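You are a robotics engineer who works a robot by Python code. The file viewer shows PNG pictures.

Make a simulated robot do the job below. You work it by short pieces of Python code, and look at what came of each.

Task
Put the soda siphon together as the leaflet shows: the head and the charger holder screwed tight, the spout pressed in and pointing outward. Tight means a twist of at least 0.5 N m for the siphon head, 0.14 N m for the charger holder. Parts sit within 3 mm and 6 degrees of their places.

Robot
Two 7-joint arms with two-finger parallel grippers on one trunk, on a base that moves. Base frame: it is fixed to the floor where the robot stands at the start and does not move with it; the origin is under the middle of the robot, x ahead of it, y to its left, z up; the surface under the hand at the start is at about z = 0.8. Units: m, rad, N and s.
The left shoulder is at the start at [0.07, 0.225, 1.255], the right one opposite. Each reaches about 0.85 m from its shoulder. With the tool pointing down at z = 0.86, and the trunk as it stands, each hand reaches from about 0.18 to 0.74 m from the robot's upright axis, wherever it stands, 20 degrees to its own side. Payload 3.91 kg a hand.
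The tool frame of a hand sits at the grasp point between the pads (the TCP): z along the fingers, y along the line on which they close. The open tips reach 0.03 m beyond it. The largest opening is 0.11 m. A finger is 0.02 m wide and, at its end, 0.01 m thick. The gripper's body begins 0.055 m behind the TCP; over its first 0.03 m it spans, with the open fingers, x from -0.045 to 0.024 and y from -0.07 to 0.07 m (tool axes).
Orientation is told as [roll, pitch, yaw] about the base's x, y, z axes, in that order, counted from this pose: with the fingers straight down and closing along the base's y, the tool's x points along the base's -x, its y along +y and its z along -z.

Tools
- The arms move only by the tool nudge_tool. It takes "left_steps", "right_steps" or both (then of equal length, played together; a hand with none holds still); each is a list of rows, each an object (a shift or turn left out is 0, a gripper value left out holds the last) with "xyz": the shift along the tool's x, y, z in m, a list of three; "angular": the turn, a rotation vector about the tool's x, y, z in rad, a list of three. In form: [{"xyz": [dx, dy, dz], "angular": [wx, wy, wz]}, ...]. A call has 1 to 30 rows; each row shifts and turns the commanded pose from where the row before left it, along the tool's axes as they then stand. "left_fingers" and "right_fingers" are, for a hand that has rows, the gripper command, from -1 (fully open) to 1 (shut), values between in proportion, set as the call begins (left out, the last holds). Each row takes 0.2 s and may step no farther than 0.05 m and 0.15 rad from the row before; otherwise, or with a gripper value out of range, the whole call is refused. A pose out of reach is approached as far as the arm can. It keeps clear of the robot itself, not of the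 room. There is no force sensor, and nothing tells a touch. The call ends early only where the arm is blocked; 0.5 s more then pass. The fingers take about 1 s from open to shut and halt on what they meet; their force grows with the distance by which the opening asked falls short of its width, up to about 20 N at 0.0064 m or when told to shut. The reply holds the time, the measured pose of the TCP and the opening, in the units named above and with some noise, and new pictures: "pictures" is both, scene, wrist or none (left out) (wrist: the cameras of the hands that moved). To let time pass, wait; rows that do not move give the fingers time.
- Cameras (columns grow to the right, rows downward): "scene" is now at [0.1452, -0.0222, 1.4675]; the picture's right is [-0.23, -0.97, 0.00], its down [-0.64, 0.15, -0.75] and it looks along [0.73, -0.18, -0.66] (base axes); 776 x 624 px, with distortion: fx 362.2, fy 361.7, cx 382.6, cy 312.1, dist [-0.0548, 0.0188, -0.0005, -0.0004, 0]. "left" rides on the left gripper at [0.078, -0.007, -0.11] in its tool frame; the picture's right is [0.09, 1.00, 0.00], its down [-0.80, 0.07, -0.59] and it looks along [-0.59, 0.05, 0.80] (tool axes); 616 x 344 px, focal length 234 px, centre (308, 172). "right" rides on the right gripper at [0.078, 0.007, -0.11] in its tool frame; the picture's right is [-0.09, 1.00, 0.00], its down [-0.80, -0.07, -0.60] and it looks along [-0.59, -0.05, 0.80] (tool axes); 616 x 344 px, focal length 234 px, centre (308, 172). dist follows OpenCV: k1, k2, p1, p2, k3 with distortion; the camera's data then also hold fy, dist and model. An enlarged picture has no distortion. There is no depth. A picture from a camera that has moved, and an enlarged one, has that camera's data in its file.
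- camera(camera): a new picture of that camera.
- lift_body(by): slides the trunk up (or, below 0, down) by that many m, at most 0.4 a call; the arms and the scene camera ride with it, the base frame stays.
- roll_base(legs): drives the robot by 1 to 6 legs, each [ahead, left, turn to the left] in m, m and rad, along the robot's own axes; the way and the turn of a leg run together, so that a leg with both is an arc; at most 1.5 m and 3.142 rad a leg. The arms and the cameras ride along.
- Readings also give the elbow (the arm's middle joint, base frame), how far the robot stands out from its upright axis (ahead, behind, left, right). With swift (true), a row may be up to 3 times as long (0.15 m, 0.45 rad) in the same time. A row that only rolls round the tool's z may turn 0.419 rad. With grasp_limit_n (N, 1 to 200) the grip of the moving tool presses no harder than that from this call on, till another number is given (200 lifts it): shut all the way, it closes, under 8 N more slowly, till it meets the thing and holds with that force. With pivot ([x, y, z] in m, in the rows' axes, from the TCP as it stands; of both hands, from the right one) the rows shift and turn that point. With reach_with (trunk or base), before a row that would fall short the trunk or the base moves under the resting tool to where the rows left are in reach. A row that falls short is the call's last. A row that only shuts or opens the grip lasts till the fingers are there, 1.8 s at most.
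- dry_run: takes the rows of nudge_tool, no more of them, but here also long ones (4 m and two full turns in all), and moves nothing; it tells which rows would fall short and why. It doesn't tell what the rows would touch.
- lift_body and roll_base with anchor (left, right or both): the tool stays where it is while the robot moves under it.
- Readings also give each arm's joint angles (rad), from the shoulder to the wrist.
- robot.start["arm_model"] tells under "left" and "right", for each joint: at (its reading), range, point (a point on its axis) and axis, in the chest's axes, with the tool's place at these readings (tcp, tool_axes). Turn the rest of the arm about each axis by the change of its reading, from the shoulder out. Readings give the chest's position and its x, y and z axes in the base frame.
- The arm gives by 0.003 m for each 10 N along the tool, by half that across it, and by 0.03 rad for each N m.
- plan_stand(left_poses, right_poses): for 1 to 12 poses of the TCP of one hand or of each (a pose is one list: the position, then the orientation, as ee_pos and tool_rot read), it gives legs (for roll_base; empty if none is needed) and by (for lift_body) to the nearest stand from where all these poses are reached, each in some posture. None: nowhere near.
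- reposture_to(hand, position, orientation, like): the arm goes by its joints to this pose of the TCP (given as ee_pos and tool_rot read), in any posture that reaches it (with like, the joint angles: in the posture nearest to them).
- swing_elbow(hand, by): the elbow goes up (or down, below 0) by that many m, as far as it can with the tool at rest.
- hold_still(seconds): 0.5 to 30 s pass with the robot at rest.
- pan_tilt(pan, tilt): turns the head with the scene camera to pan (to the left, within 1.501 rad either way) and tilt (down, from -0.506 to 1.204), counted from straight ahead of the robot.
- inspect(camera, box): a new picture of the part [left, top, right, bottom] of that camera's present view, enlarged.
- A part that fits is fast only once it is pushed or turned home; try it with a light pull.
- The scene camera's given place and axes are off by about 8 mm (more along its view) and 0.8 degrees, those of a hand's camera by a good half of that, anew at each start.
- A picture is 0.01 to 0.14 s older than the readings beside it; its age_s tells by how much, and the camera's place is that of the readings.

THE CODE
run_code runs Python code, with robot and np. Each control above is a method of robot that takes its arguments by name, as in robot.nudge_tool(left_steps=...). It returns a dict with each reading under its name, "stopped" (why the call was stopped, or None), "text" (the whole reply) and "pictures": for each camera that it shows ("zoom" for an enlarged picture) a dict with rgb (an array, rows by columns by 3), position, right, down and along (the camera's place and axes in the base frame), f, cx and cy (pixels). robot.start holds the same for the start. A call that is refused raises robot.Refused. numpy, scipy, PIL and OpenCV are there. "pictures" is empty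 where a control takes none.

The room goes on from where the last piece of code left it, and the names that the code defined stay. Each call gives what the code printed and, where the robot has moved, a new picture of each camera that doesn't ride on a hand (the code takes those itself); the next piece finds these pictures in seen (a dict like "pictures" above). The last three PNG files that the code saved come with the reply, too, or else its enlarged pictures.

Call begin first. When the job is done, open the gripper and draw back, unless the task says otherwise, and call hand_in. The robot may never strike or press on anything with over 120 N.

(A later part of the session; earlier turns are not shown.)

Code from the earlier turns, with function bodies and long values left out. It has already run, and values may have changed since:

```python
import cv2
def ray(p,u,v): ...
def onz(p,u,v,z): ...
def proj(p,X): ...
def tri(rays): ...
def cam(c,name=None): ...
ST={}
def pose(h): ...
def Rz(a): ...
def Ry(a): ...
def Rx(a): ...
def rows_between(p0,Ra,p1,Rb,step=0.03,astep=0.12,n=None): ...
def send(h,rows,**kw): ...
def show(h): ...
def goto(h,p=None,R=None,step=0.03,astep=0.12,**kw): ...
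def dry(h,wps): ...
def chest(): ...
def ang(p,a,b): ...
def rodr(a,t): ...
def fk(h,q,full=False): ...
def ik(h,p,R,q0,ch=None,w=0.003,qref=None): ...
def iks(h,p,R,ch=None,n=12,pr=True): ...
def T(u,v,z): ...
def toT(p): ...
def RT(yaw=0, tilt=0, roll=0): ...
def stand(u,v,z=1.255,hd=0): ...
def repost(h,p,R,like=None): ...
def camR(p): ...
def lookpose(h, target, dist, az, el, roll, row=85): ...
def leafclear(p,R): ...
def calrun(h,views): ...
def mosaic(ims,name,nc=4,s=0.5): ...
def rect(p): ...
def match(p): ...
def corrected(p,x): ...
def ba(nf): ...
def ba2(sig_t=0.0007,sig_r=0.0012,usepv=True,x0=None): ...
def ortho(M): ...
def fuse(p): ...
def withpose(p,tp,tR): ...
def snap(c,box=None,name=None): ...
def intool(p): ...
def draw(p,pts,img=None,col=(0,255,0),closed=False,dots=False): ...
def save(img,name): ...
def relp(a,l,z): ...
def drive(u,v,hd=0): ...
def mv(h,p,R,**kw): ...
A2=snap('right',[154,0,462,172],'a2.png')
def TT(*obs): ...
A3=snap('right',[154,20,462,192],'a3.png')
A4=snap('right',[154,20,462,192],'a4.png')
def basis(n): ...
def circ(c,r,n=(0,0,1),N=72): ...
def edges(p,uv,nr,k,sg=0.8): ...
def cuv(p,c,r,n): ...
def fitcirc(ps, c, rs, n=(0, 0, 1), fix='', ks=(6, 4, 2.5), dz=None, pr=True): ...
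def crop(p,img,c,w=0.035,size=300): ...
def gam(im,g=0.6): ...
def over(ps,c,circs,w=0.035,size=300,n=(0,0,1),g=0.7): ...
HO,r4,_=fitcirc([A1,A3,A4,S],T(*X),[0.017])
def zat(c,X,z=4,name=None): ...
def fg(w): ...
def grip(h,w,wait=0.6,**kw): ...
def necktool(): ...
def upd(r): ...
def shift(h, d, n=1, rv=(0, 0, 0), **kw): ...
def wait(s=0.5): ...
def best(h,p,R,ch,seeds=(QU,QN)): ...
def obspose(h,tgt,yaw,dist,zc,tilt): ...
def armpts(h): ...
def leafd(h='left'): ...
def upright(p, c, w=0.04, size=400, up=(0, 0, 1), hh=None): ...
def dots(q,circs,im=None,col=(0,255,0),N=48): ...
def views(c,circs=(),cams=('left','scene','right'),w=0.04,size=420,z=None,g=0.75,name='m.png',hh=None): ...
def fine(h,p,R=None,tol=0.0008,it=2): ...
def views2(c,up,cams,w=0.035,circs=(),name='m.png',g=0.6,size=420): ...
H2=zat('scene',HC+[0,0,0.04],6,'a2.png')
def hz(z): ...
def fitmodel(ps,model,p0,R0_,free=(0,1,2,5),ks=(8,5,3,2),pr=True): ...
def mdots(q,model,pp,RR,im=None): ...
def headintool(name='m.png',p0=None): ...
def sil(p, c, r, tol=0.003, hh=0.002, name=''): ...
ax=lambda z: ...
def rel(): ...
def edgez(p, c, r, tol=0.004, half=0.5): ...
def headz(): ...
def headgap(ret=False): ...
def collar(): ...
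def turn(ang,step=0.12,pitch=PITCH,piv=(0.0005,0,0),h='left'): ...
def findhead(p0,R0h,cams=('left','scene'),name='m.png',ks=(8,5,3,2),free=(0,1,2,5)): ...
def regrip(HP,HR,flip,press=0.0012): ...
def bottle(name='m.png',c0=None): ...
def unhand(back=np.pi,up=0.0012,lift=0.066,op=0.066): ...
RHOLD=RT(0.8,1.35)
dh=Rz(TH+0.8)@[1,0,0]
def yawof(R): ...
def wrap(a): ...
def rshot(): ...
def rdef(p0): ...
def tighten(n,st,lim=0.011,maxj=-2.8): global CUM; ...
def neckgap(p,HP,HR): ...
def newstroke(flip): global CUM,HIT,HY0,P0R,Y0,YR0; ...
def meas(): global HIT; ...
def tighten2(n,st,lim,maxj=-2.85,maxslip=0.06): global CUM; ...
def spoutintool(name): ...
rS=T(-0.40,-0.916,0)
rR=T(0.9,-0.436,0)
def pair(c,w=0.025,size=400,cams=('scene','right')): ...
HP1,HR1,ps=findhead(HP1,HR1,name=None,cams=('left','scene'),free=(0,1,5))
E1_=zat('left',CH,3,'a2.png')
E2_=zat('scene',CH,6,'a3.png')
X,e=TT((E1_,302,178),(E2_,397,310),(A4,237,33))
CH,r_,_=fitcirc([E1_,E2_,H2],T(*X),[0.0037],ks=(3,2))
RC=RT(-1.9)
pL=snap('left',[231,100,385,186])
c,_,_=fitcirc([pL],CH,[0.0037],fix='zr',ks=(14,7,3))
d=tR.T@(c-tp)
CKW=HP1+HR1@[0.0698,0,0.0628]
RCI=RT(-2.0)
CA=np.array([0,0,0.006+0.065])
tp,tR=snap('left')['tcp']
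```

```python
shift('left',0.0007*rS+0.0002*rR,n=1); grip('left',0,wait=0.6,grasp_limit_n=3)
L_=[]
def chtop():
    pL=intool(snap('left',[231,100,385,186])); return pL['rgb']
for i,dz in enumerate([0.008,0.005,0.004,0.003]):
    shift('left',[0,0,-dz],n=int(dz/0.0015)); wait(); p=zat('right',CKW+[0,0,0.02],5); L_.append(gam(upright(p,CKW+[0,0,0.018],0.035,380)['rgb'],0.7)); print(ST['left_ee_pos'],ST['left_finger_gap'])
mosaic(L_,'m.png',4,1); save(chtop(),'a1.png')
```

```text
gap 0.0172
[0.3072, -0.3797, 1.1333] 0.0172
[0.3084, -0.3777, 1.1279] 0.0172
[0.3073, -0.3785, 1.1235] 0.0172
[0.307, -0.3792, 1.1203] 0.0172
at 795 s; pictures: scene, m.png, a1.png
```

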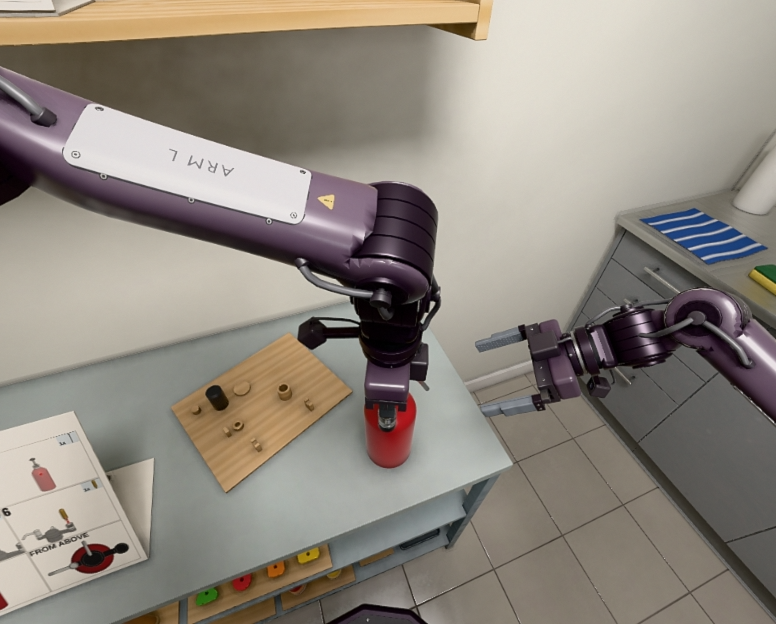

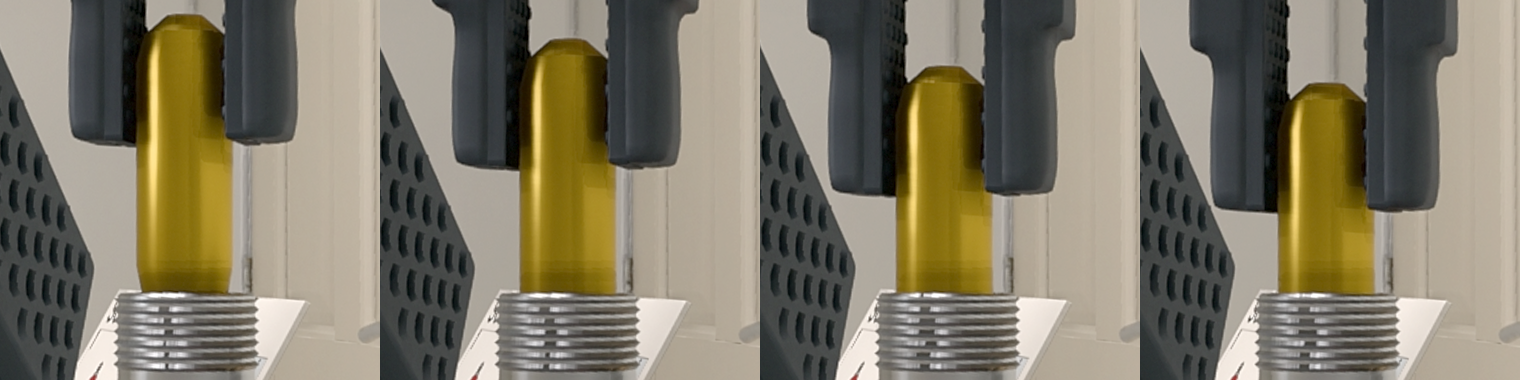

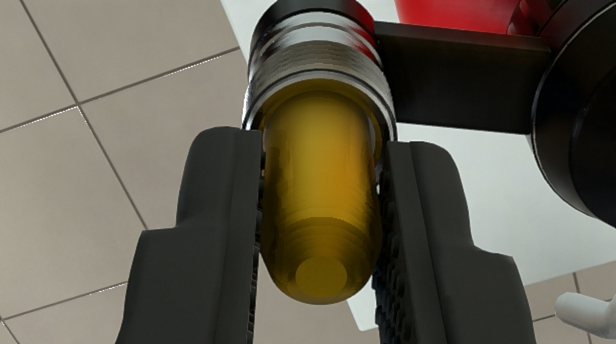

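```python
L_=[]
for i,dz in enumerate([0.002,0.002,0.002]):
    shift('left',[0,0,-dz],n=2); wait(); p=zat('right',CKW+[0,0,0.02],5); L_.append(gam(upright(p,CKW+[0,0,0.018],0.035,380)['rgb'],0.7)); print(ST['left_ee_pos'],ST['left_finger_gap'])
mosaic(L_,'m.png',3,1)
```

```text
[0.3075, -0.3786, 1.1181] 0.0172
[0.3079, -0.3782, 1.1178] 0.0172
[0.3095, -0.3801, 1.1154] 0.0172
at 799 s; pictures: scene, m.png
```

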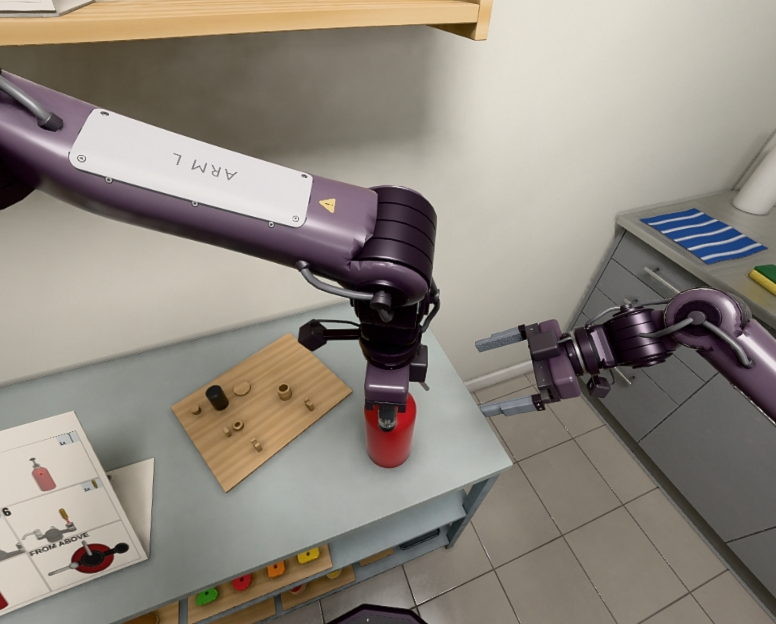

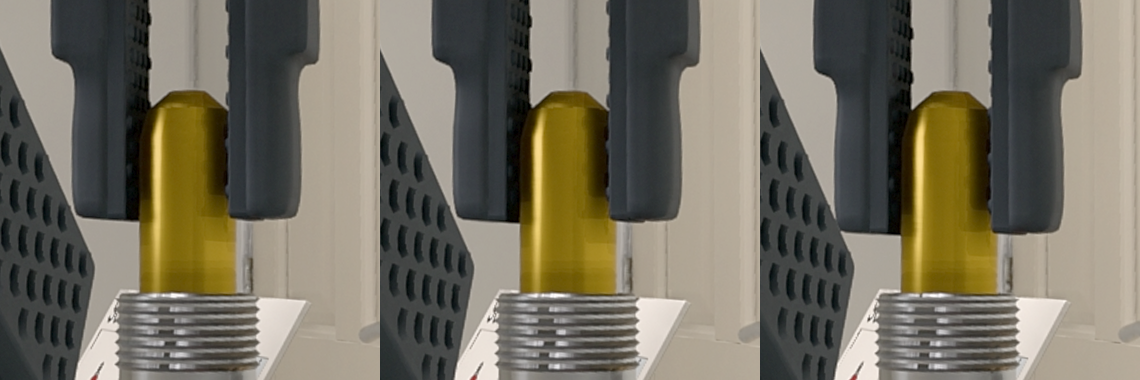

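```python
grip('left',0.04,grasp_limit_n=200); shift('left',[0,0,0.05],n=5)
ps=views(CKW+[0,0,0.015],[],w=0.04,size=420,name='a1.png')
mv('left',T(0.55,-0.13,1.15),RT(-1.7)); mv('left',T(0.65,0.0,1.03),RT(-1.3)); 
RO=RT(-1.3)
mv('left',HO+[0,0,0.075],RO,left_fingers=fg(0.055)); show('left'); print(leafd())
F1=zat('left',HO,3); F2=zat('scene',HO,6)
c1,r1,_=fitcirc([F1,A3,A4,H2],HO+[0,0,0.003],[0.0125],ks=(5,3,2))
c2,r2,_=fitcirc([F1,A3,A4,H2],HO,[0.017],ks=(3,2))
mosaic(over([F1,A3,A4,H2],c1,[(r1[0],0),(r2[0],c2[2]-c1[2]),(0.0178,0.8075-c1[2])],w=0.05,size=380,g=0.5),'m.png',4,1)
```

```text
gap 0.0405
left pos [ 0.6636 -0.1711  0.9366] rot [ 0.004 -0.001 -1.581] gap 0.0553 q [1.583, 0.85, -2.182, 1.166, -1.004, 0.229, 1.105] elbow [0.4876, 0.0205, 1.3443]
0.184
  fit c [0.6838 0.0213 0.8669] r [0.013] n [0. 0. 1.] med 0.25 235
  fit c [0.6838 0.0212 0.8628] r [0.0169] n [0. 0. 1.] med 0.32 287
at 808 s; pictures: scene, a1.png, m.png
```

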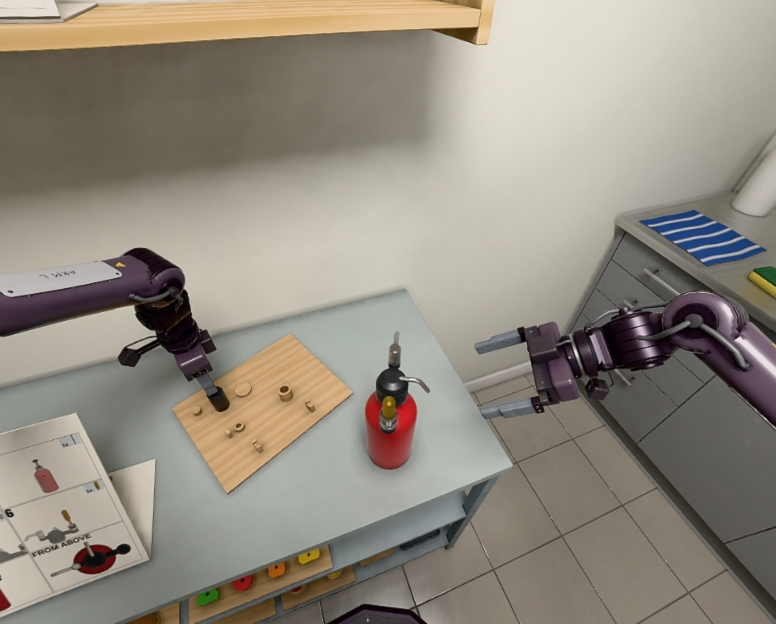

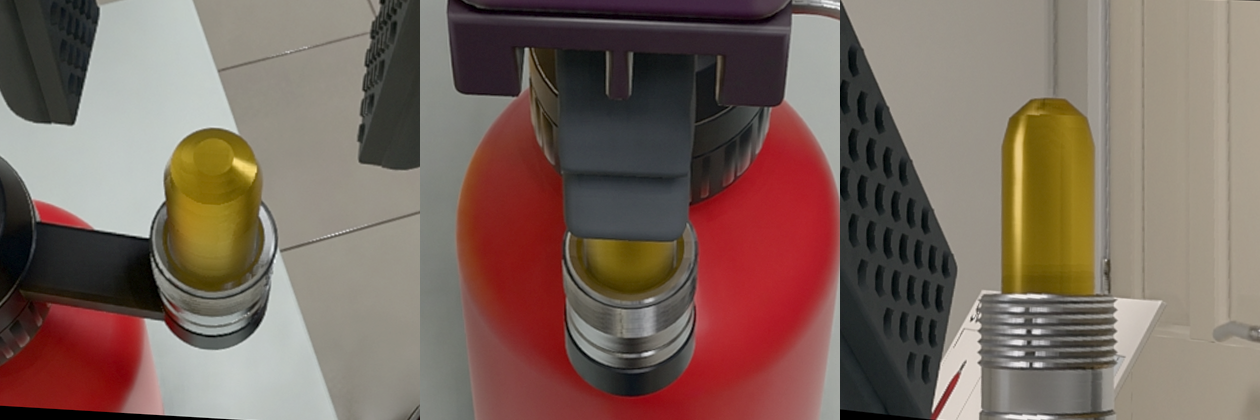

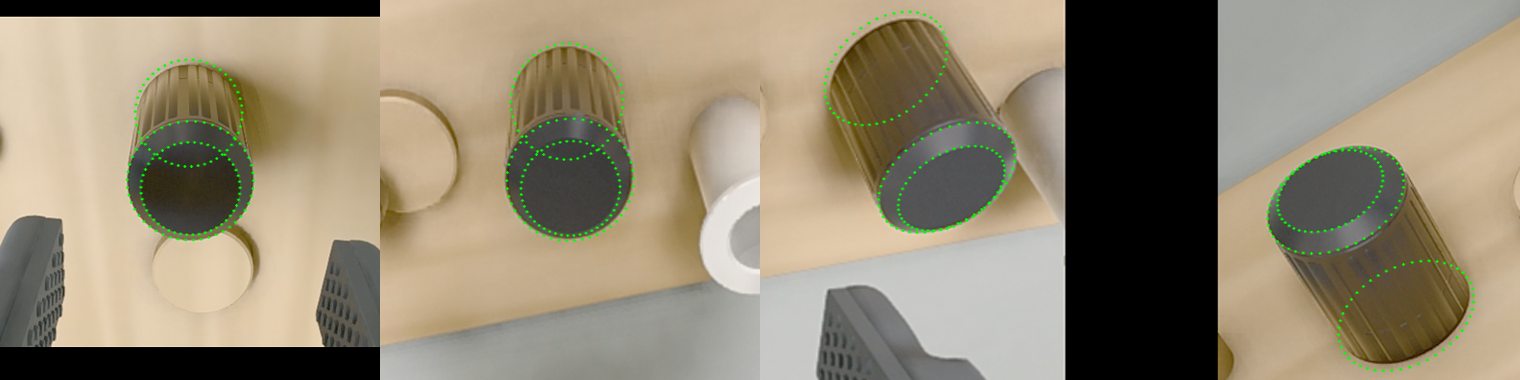

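```python
HOT=c1.copy()
HOLD=[((0,0,0),0.013,'all'),((0,0,-0.0041),0.0169,'all')]
fine('left',HOT+[0,0,0.04],RO,it=1); fine('left',HOT+[0,0,-0.002],RO)
def holdin(p0,name=None):
    pL=intool(snap('left',[205,110,411,225])); Rh=np.diag([1.,-1,-1])
    pp,RR=fitmodel([pL],HOLD,np.array(p0,float),Rh,free=(0,1,2),ks=(12,6,3,2),pr=False); print('holder top in tool',pp)
    if name: save(dots(dict(pL,rgb=gam(pL['rgb'],0.55)),[(pp,0.013),(pp+[0,0,0.0041],0.0169),(pp+[0,0,0.059],0.017)]),name)
    return pp
d=holdin([0,0,-0.002],'a1.png')
if np.linalg.norm(d[:2])<0.004:
    send('left',[{'xyz':[float(d[0]),float(d[1]),0]}]); wait(); d=holdin([0,0,d[2]])
    grip('left',0,wait=1.3,grasp_limit_n=5); grip('left',0,wait=0.5,grasp_limit_n=200)
    shift('left',[0,0,0.04],n=8); wait(); HOI=holdin([0,0,d[2]],'a2.png'); print(ST['left_finger_gap'])
zat('scene',HO,6,'a3.png');
```

```text
left off [-1.   0.4  0.7] [ 0.    -0.004  0.003]
left off [ 0.9 -0.5 -0.4] [-0.     0.003  0.003]
holder top in tool [ 0.0007 -0.0002 -0.0018]
holder top in tool [-0.0006 -0.0004 -0.0009]
gap 0.0336
gap 0.0331
holder top in tool [ 0.0002 -0.0001 -0.0019]
0.0331
at 821 s; pictures: scene, a1.png, a2.png, a3.png
```

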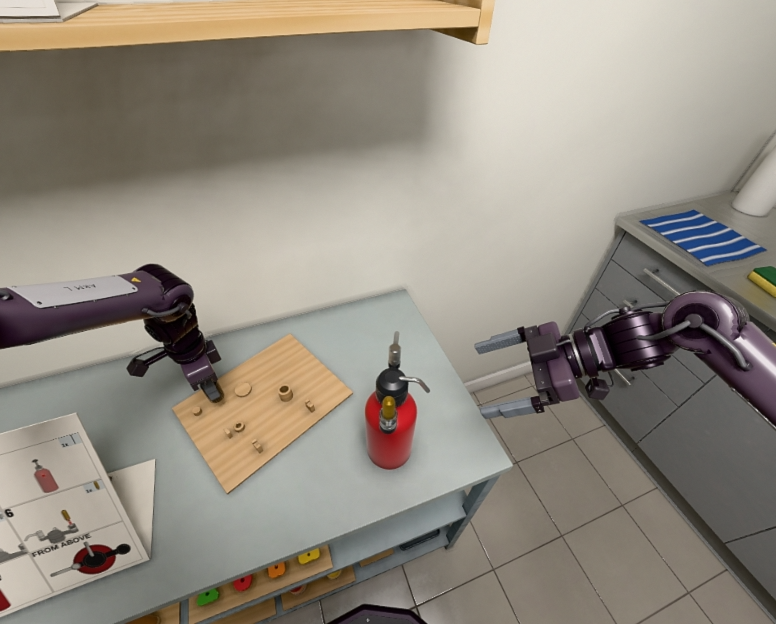

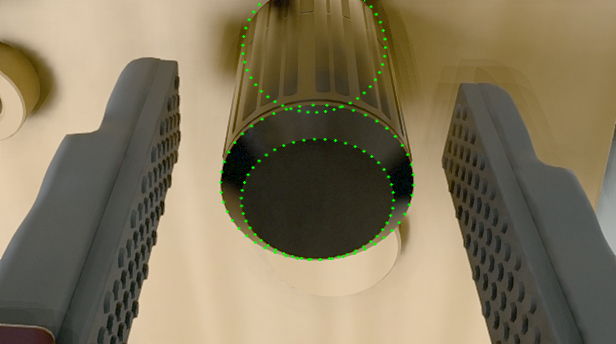

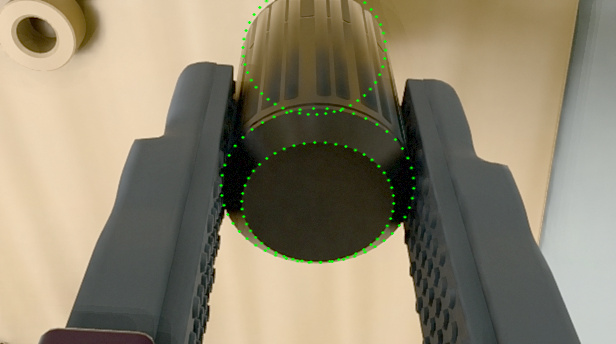

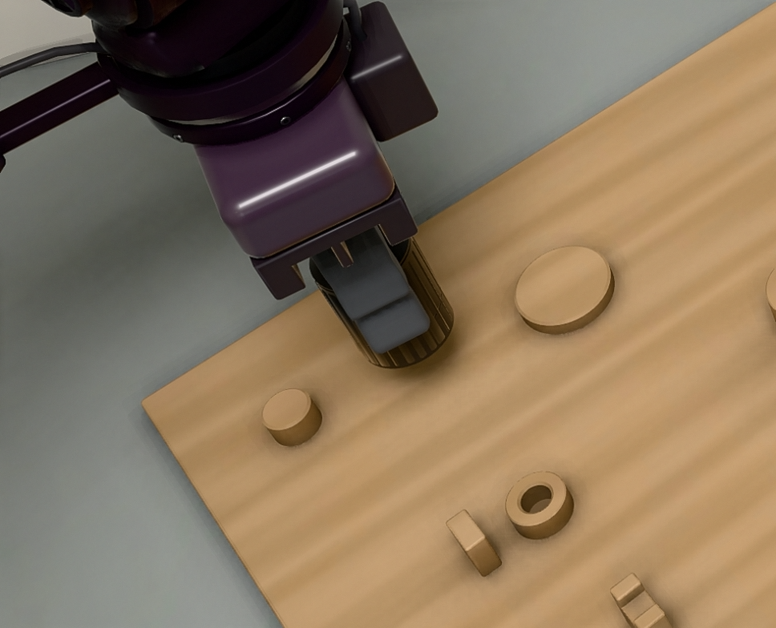

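```python
RHI=RT(-0.85); HA=np.array([0.0002,-0.0001,0.057])
mv('left',T(0.65,0.0,1.03),RO); mv('left',T(0.52,-0.15,1.195),RT(-1.1)); mv('left',np.r_[CKW[:2],1.195],RHI,step=0.02); show('left')
fine('left',np.r_[CKW[:2],1.119]-RHI@HA,RHI)
tp,tR=snap('left')['tcp']
ps=views(CKW+[0,0,0.028],[(CKW,0.0094),(tp+tR@HA,0.017)],w=0.045,size=480,g=0.7)
```

```text
left pos [ 0.3088 -0.3756  1.1961] rot [-0.012  0.003 -1.132] gap 0.0331 q [2.222, 0.318, -1.93, 1.916, -1.215, 0.534, 2.756] elbow [0.4095, -0.1015, 1.525]
left off [-0.7 -0.1 -0. ] [ 0.002 -0.002 -0.002]
at 831 s; pictures: scene, m.png
```

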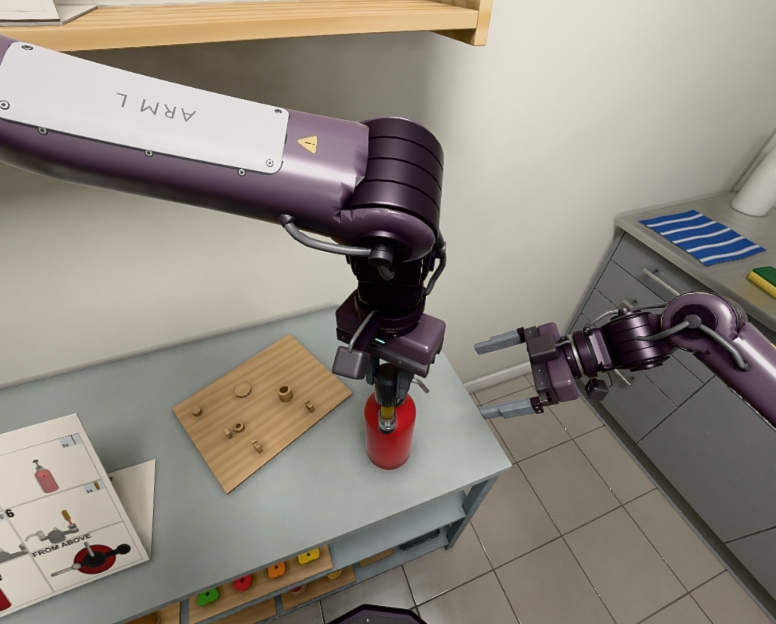

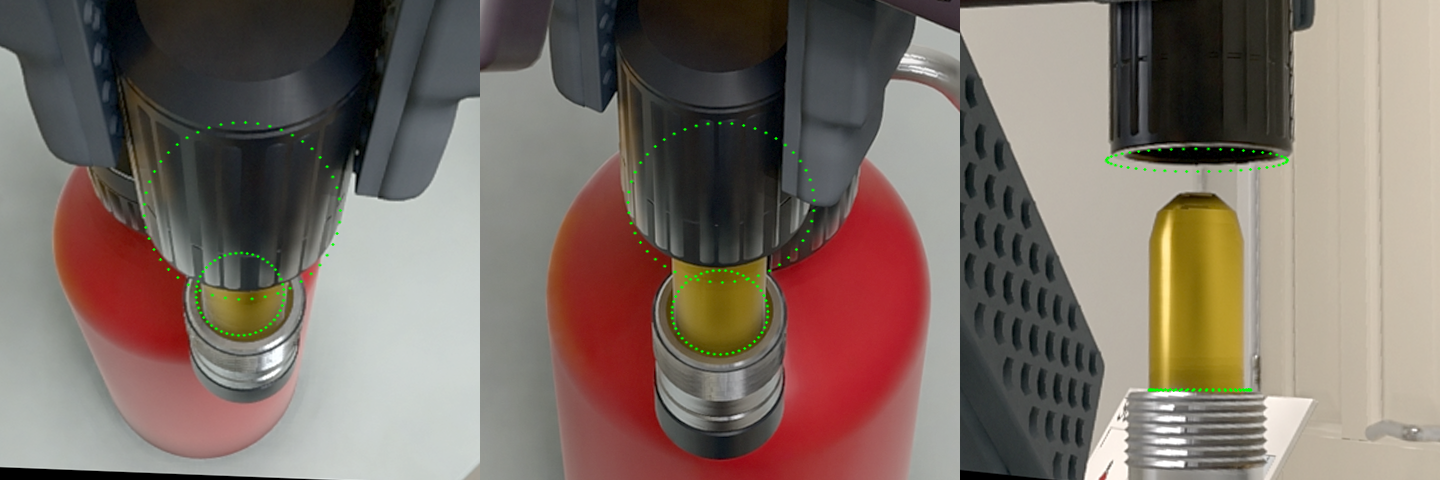

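```python
rR2=T(0.97,-0.24,0)
shift('left',-0.0009*rR2+0.0005*rS+[0,0,-0.041],n=12); wait()
def hrel(name='m.png',zm=None):
    ps=views(CKW+[0,0,0.003],[],w=0.028,size=500,g=0.65,name=name)
    tp,tR=ps[0]['tcp']; zm=(tp+tR@HA)[2]; c=lambda z:np.r_[CKW[:2],z]
    o1,_=sil(ps[2],c(zm+0.008),0.017,name='holder'); o2,_=sil(ps[2],c(1.0575),0.0125,name='socket',hh=0.001); print('right',round((o1-o2)*1000,2),'mouth z',zm)
    return ps
ps=hrel()
```

```text
holder right: off -0.15 r 17.15 g 117,86 right-dir [ 0.9733 -0.2295]
  socket right: off -1.60 r 11.70 g 113,36 right-dir [ 0.9733 -0.2295]
right 1.45 mouth z 1.0793635627196385
at 834 s; pictures: scene, m.png
```

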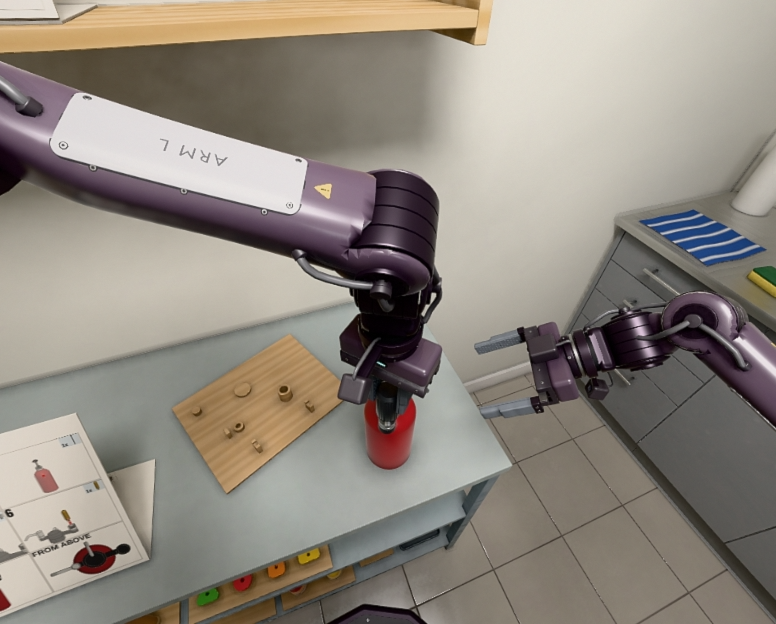

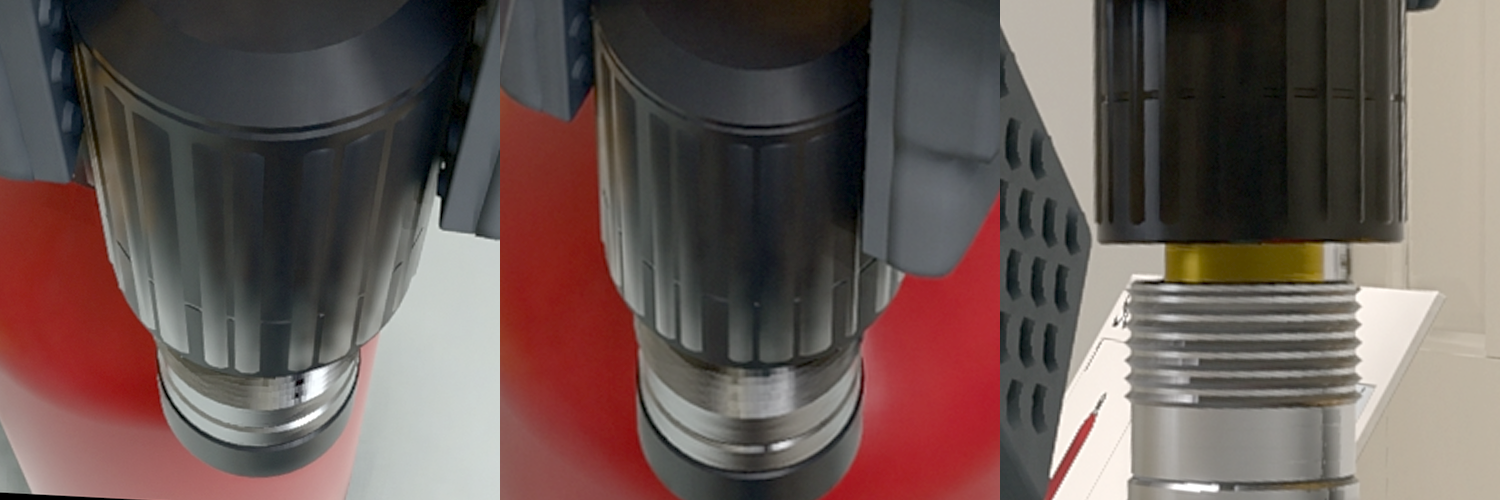

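```python
def mouth(prn=True):
    c=np.r_[CKW[:2],1.066]; p=zat('right',c,6); q=upright(p,c,0.025,400); g=cv2.cvtColor(q['rgb'],cv2.COLOR_RGB2GRAY).astype(float)
    return gam(q['rgb'],0.65)
shift('left',T(-0.0004,0.0007,-0.0035),n=3); wait(); L_=[pair(CKW-[0,0,0.004])]
for i in range(3):
    shift('left',[0,0,-0.0018],n=2); wait(); L_.append(pair(CKW-[0,0,0.004])); print(ST['left_ee_pos'])
mosaic(L_,'m.png',4,1)
```

```text
[0.3074, -0.3773, 1.1305]
[0.3079, -0.3773, 1.1284]
[0.3089, -0.3778, 1.1263]
at 839 s; pictures: scene, m.png
```

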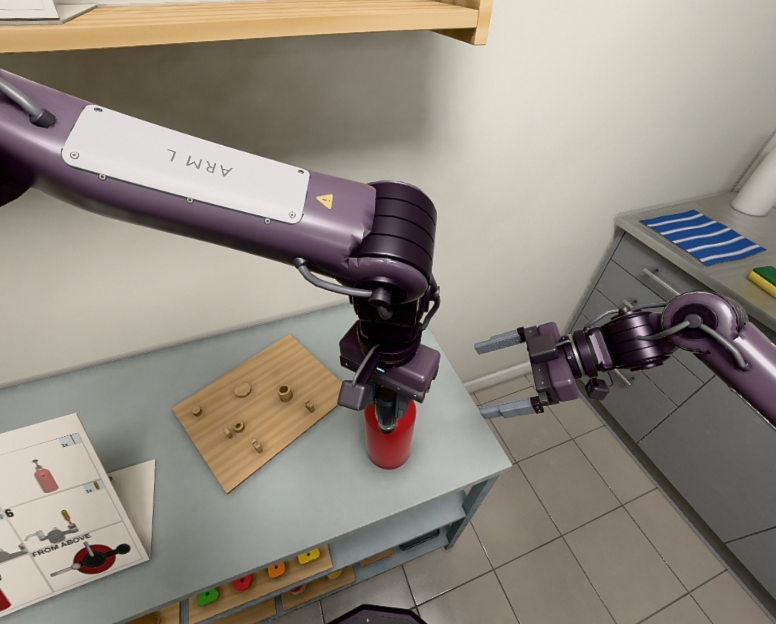

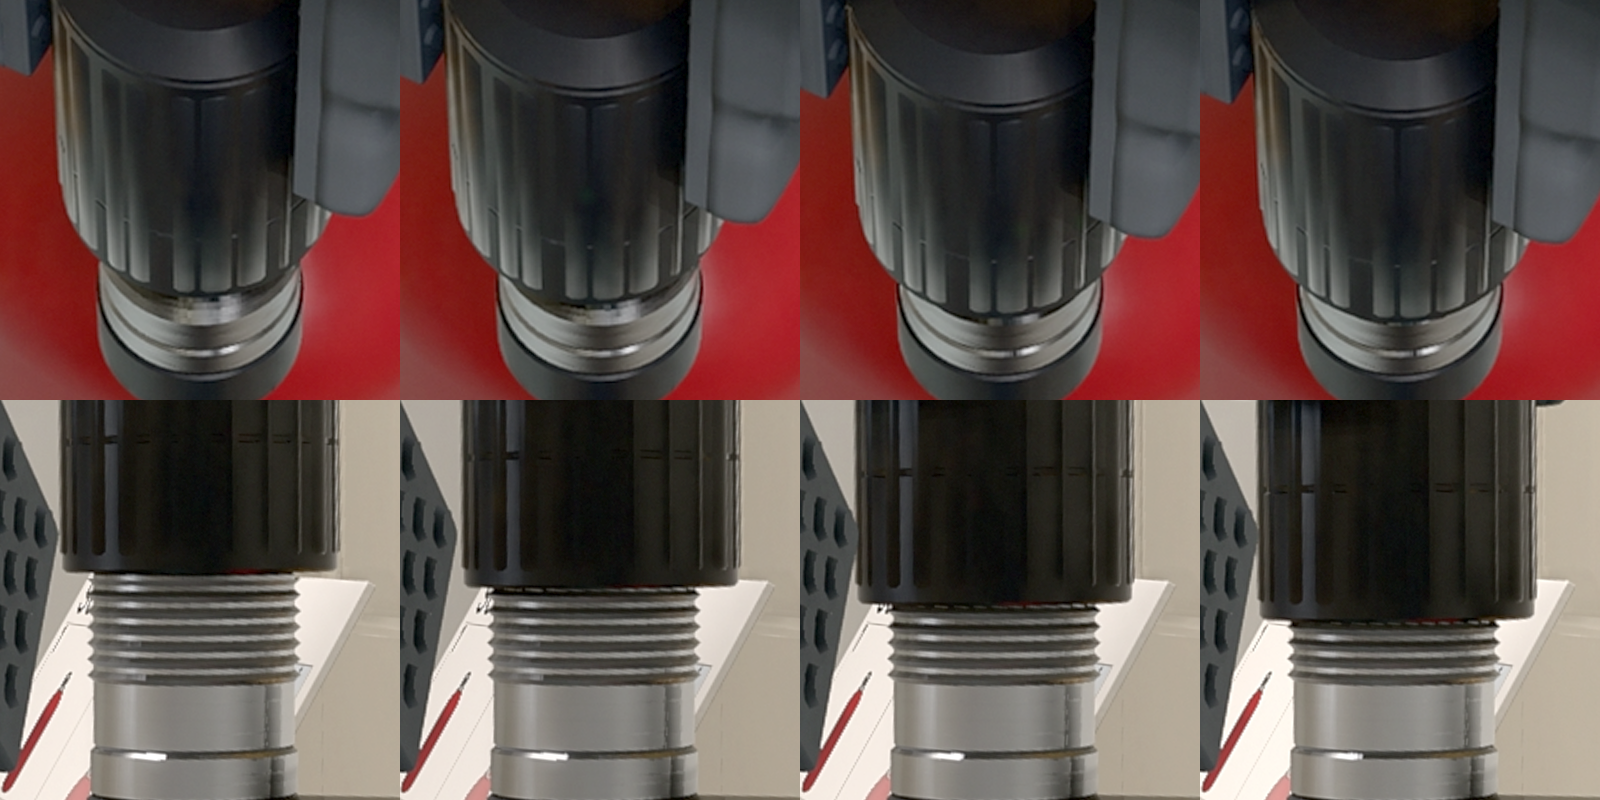

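```python
def mouth():
    c=np.r_[CKW[:2],1.066]; p=zat('right',c,6); q=upright(p,c,0.025,400); g=cv2.cvtColor(q['rgb'],cv2.COLOR_RGB2GRAY).astype(float)
    # socket edges on the plain part, then the holder's mouth beside it, and the black arm's top below as the datum
    row=g[270:285].mean(0); xr=250+np.argmax(np.abs(row[252:322]-row[250:320]))+1
    col=g[120:300,xr+14:xr+26].mean(1); th=(col[:8].mean()+col[-40:].mean())/2; j=np.argmax(col>th); m=120+j-(col[j]-th)/(col[j]-col[j-1])
    col=g[325:399,xr-130:xr-70].mean(1); d=col[:-3]-col[3:]; a=325+np.argmax(d)+1.5
    print(f'mouth over arm {(a-m)/8:.2f} mm (rows {m:.1f},{a:.1f}; xr {xr})',ST['left_ee_pos'],'j7',ST['left_joint angles'][6],ST['left_finger_gap'])
    return (a-m)/8, gam(q['rgb'],0.65)
L_=[]; prev,im=mouth(); L_.append(im)
for i in range(5):
    shift('left',[0,0,-0.001],n=1); wait(); m,im=mouth(); L_.append(im)
    if prev-m<0.3 and i>0: break
    prev=m
mosaic(L_,'m.png',3,1)
```

```text
mouth over arm 22.67 mm (rows 171.1,352.5; xr 280) [0.3089, -0.3778, 1.1263] j7 2.789 0.0331
mouth over arm 22.73 mm (rows 170.7,352.5; xr 280) [0.3089, -0.3778, 1.1264] j7 2.787 0.0331
mouth over arm 21.49 mm (rows 179.6,351.5; xr 275) [0.3072, -0.3759, 1.1259] j7 2.789 0.033
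mouth over arm 21.51 mm (rows 190.4,362.5; xr 279) [0.3072, -0.376, 1.1259] j7 2.786 0.033
at 842 s; pictures: scene, m.png
```

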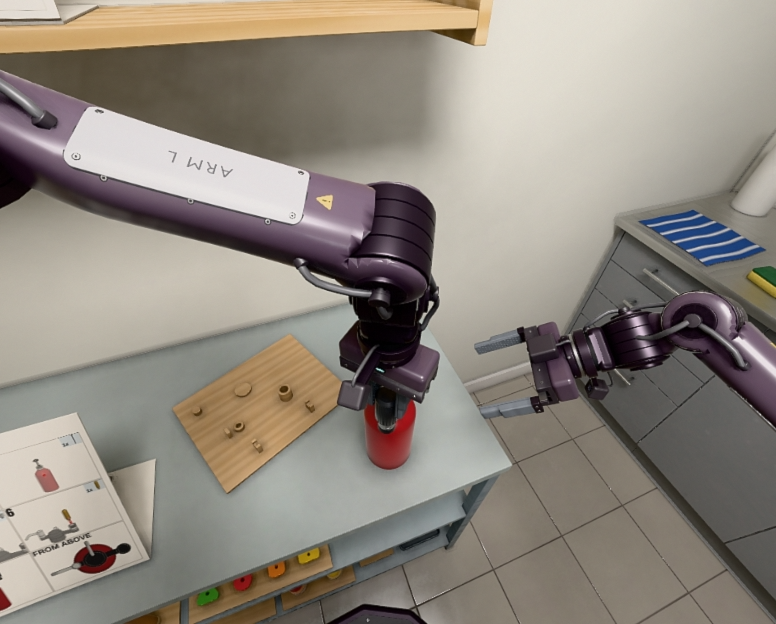

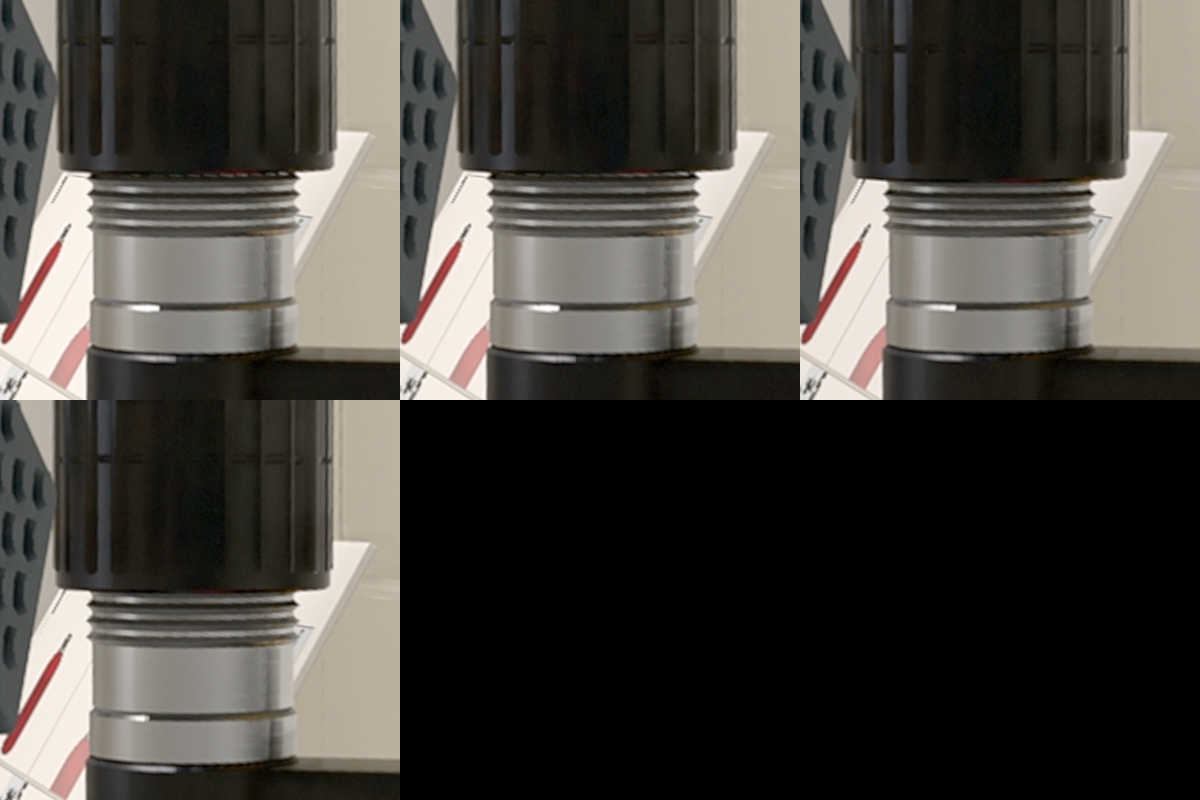

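```python
shift('left',[0,0,0.0003]); L_=[]
for i in range(4):
    turn(0.7,pitch=0.002,piv=(0.0002,0,0)); wait(); m,im=mouth(); L_.append(im)
mosaic(L_,'m.png',4,1)
```

```text
mouth over arm 21.52 mm (rows 191.3,363.5; xr 292) [0.3073, -0.376, 1.1257] j7 2.133 0.033
mouth over arm 21.21 mm (rows 193.8,363.5; xr 294) [0.3084, -0.3776, 1.1253] j7 1.475 0.033
mouth over arm 21.01 mm (rows 195.4,363.5; xr 293) [0.3084, -0.3781, 1.1251] j7 0.817 0.033
mouth over arm 20.82 mm (rows 189.9,356.5; xr 288) [0.3083, -0.3778, 1.1252] j7 0.152 0.033
at 850 s; pictures: scene, m.png
```

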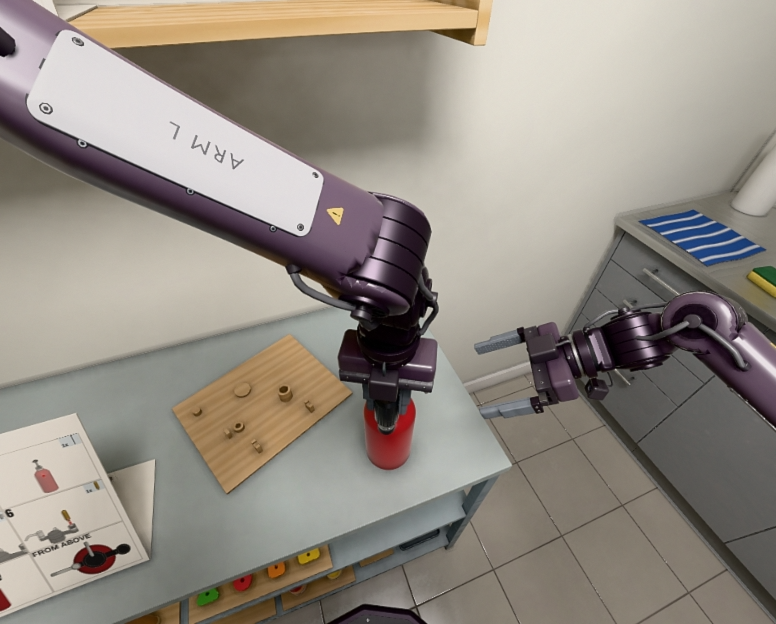

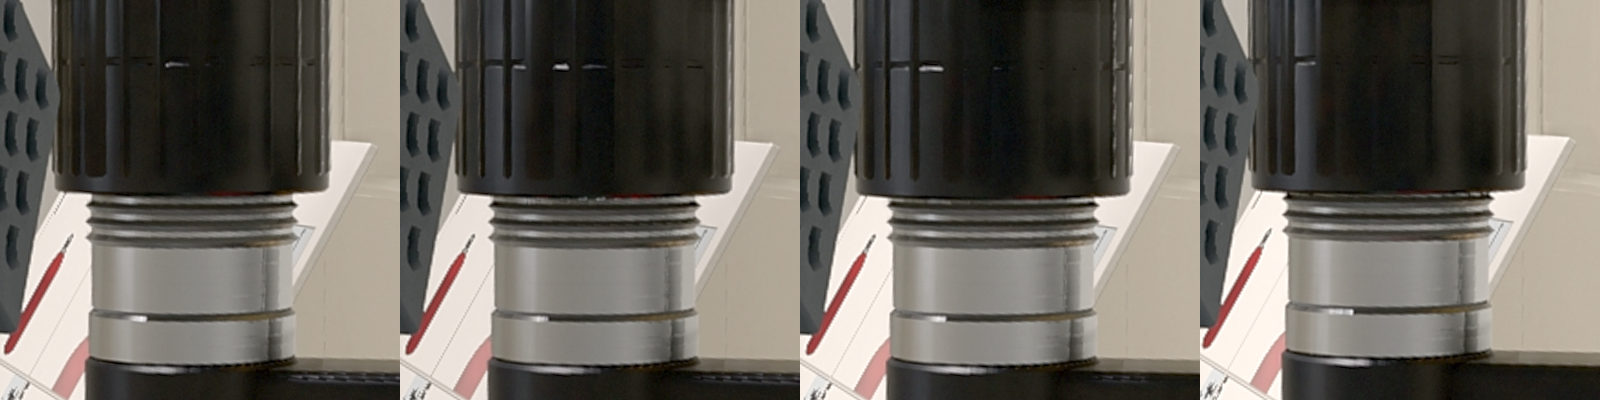

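```python
L_=[]
for i in range(4):
    turn(0.66,pitch=0.002,piv=(0.0002,0,0)); wait(); m,im=mouth(); L_.append(im)
mosaic(L_,'m.png',4,1); show('left')
shift('left',[0,0,0.0012]); wait(); grip('left',0.052)
shift('left',[0,0,0.045],n=4); turn(-5.2,step=0.3,pitch=0,piv=(0,0,0)); wait(); show('left'); m,im=mouth()
```

```text
mouth over arm 20.50 mm (rows 191.5,355.5; xr 289) [0.3087, -0.3771, 1.124] j7 -0.52 0.033
mouth over arm 20.02 mm (rows 196.3,356.5; xr 278) [0.3089, -0.3773, 1.1241] j7 -1.176 0.033
mouth over arm 19.68 mm (rows 198.0,355.5; xr 280) [0.3086, -0.3774, 1.124] j7 -1.841 0.033
mouth over arm 19.64 mm (rows 197.4,354.5; xr 284) [0.3091, -0.3774, 1.1241] j7 -2.477 0.033
left pos [ 0.3091 -0.3774  1.1241] rot [ 0.004 -0.002 -0.284] gap 0.033 q [2.372, 0.103, -2.321, 1.97, -0.703, 0.515, -2.477] elbow [0.358, -0.1347, 1.5576]
gap 0.0519
left pos [ 0.3089 -0.3772  1.1693] rot [ 0.005 -0.001 -1.371] gap 0.0519 q [2.117, 0.316, -1.895, 1.915, -1.26, 0.431, 2.515] elbow [0.4223, -0.1135, 1.5013]
mouth over arm 19.78 mm (rows 198.2,356.5; xr 292) [0.3089, -0.3772, 1.1693] j7 2.515 0.0519
at 866 s; pictures: scene, m.png
```

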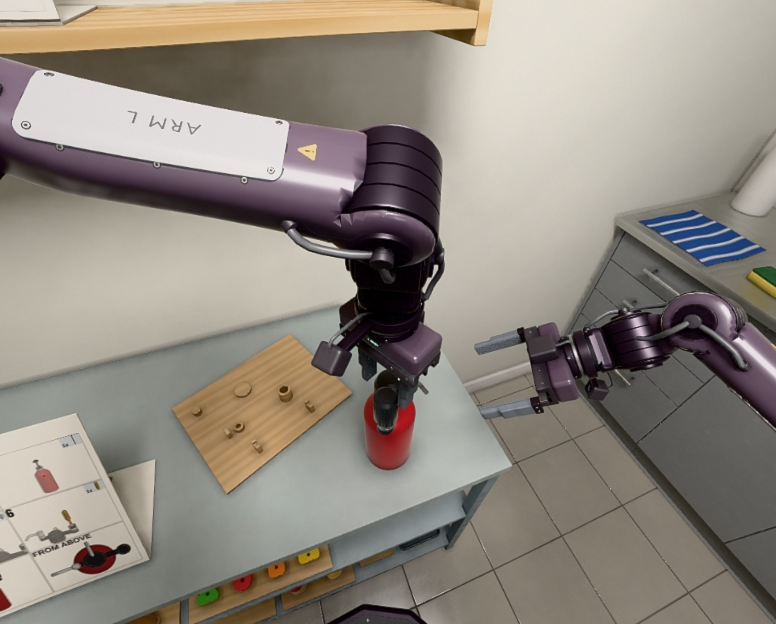

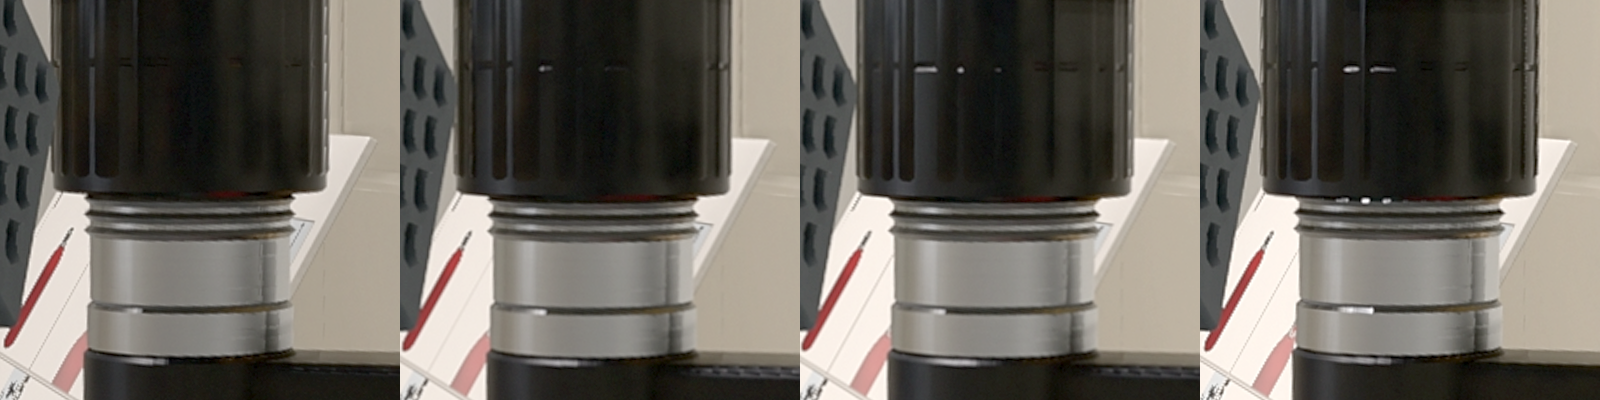

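```python
BC=np.r_[HP1[:2],0]
pR=zat('right',BC+[0,0,0.95],2); o2,r2=sil(pR,BC+[0,0,0.93],0.047,tol=0.006)
pS=zat('scene',BC+[0,0,0.9],3.5); o1,r1=sil(pS,BC+[0,0,0.86],0.047,tol=0.006)
BC=BC+np.r_[np.linalg.solve(np.array([r1[:2],r2[:2]]),[o1,o2]),0]; print(toT(BC))
def holdbottle():
    PH=BC+[0,0,0.93]-RHOLD@[0,0,0.008]
    mv('right',PH-0.18*dh+[0,0,0.1],RT(0.9,1.2)); mv('right',PH-0.14*dh,RHOLD); fine('right',PH-0.09*dh,RHOLD)
    shift('right',0.08*dh,n=8); fine('right',PH,RHOLD)
    p=snap('right',[103,0,513,229]); tp,tR=p['tcp']; o,rt=sil(p,BC+[0,0,0.885],0.047,tol=0.005,hh=0.005)
    dy=(BC+o*rt-tp*[1,1,0])@tR[:,1]; print('dy',dy)
    if abs(dy)>0.0004: send('right',[{'xyz':[0,float(dy),0]}]); wait()
    grip('right',0,wait=1.5,grasp_limit_n=5); grip('right',0,wait=0.6,grasp_limit_n=200); show('right')
holdbottle()
HOT=np.r_[CKW[:2],1.0132+0.034+0.0197+0.059]
ps=[zat('left',HOT,3),zat('scene',HOT,6)]
HOT,_=fitmodel(ps[:1],HOLD,HOT,np.eye(3),free=(0,1,2),ks=(12,6,3,2)); print(toT(HOT))
mosaic([dots(dict(q,rgb=gam(q['rgb'],0.6)),[(HOT,0.013),(HOT-[0,0,0.0041],0.0169)]) for q in [upright(p,HOT-[0,0,0.02],0.06,500) for p in ps]],'m.png',2,1)
```

```text
right: off -1.00 r 47.30 g 35,14 right-dir [ 0.8976 -0.4408]
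   scene: off -1.53 r 47.18 g 11,7 right-dir [-0.3882 -0.9216]
[ 0.4646 -0.305   0.    ]
right off [-0.4  0.8  0. ] [0.    0.    0.006]
right off [-1.2 -0.1  0.5] [ 0.002  0.001 -0.002]
   right: off -0.30 r 47.50 g 36,40 right-dir [ 0.6826 -0.7307]
dy -0.0005240538031539827
gap 0.0944
gap 0.0943
right pos [ 0.3522 -0.4271  0.9316] rot [-0.004 -1.349  0.519] gap 0.0943 q [0.281, 0.51, -0.789, 1.431, -0.555, 0.311, 0.325] elbow [-0.1351, -0.4949, 1.0998]
  med 0.24 137
[ 0.4009 -0.2739  1.1267]
at 881 s; pictures: scene, m.png
```

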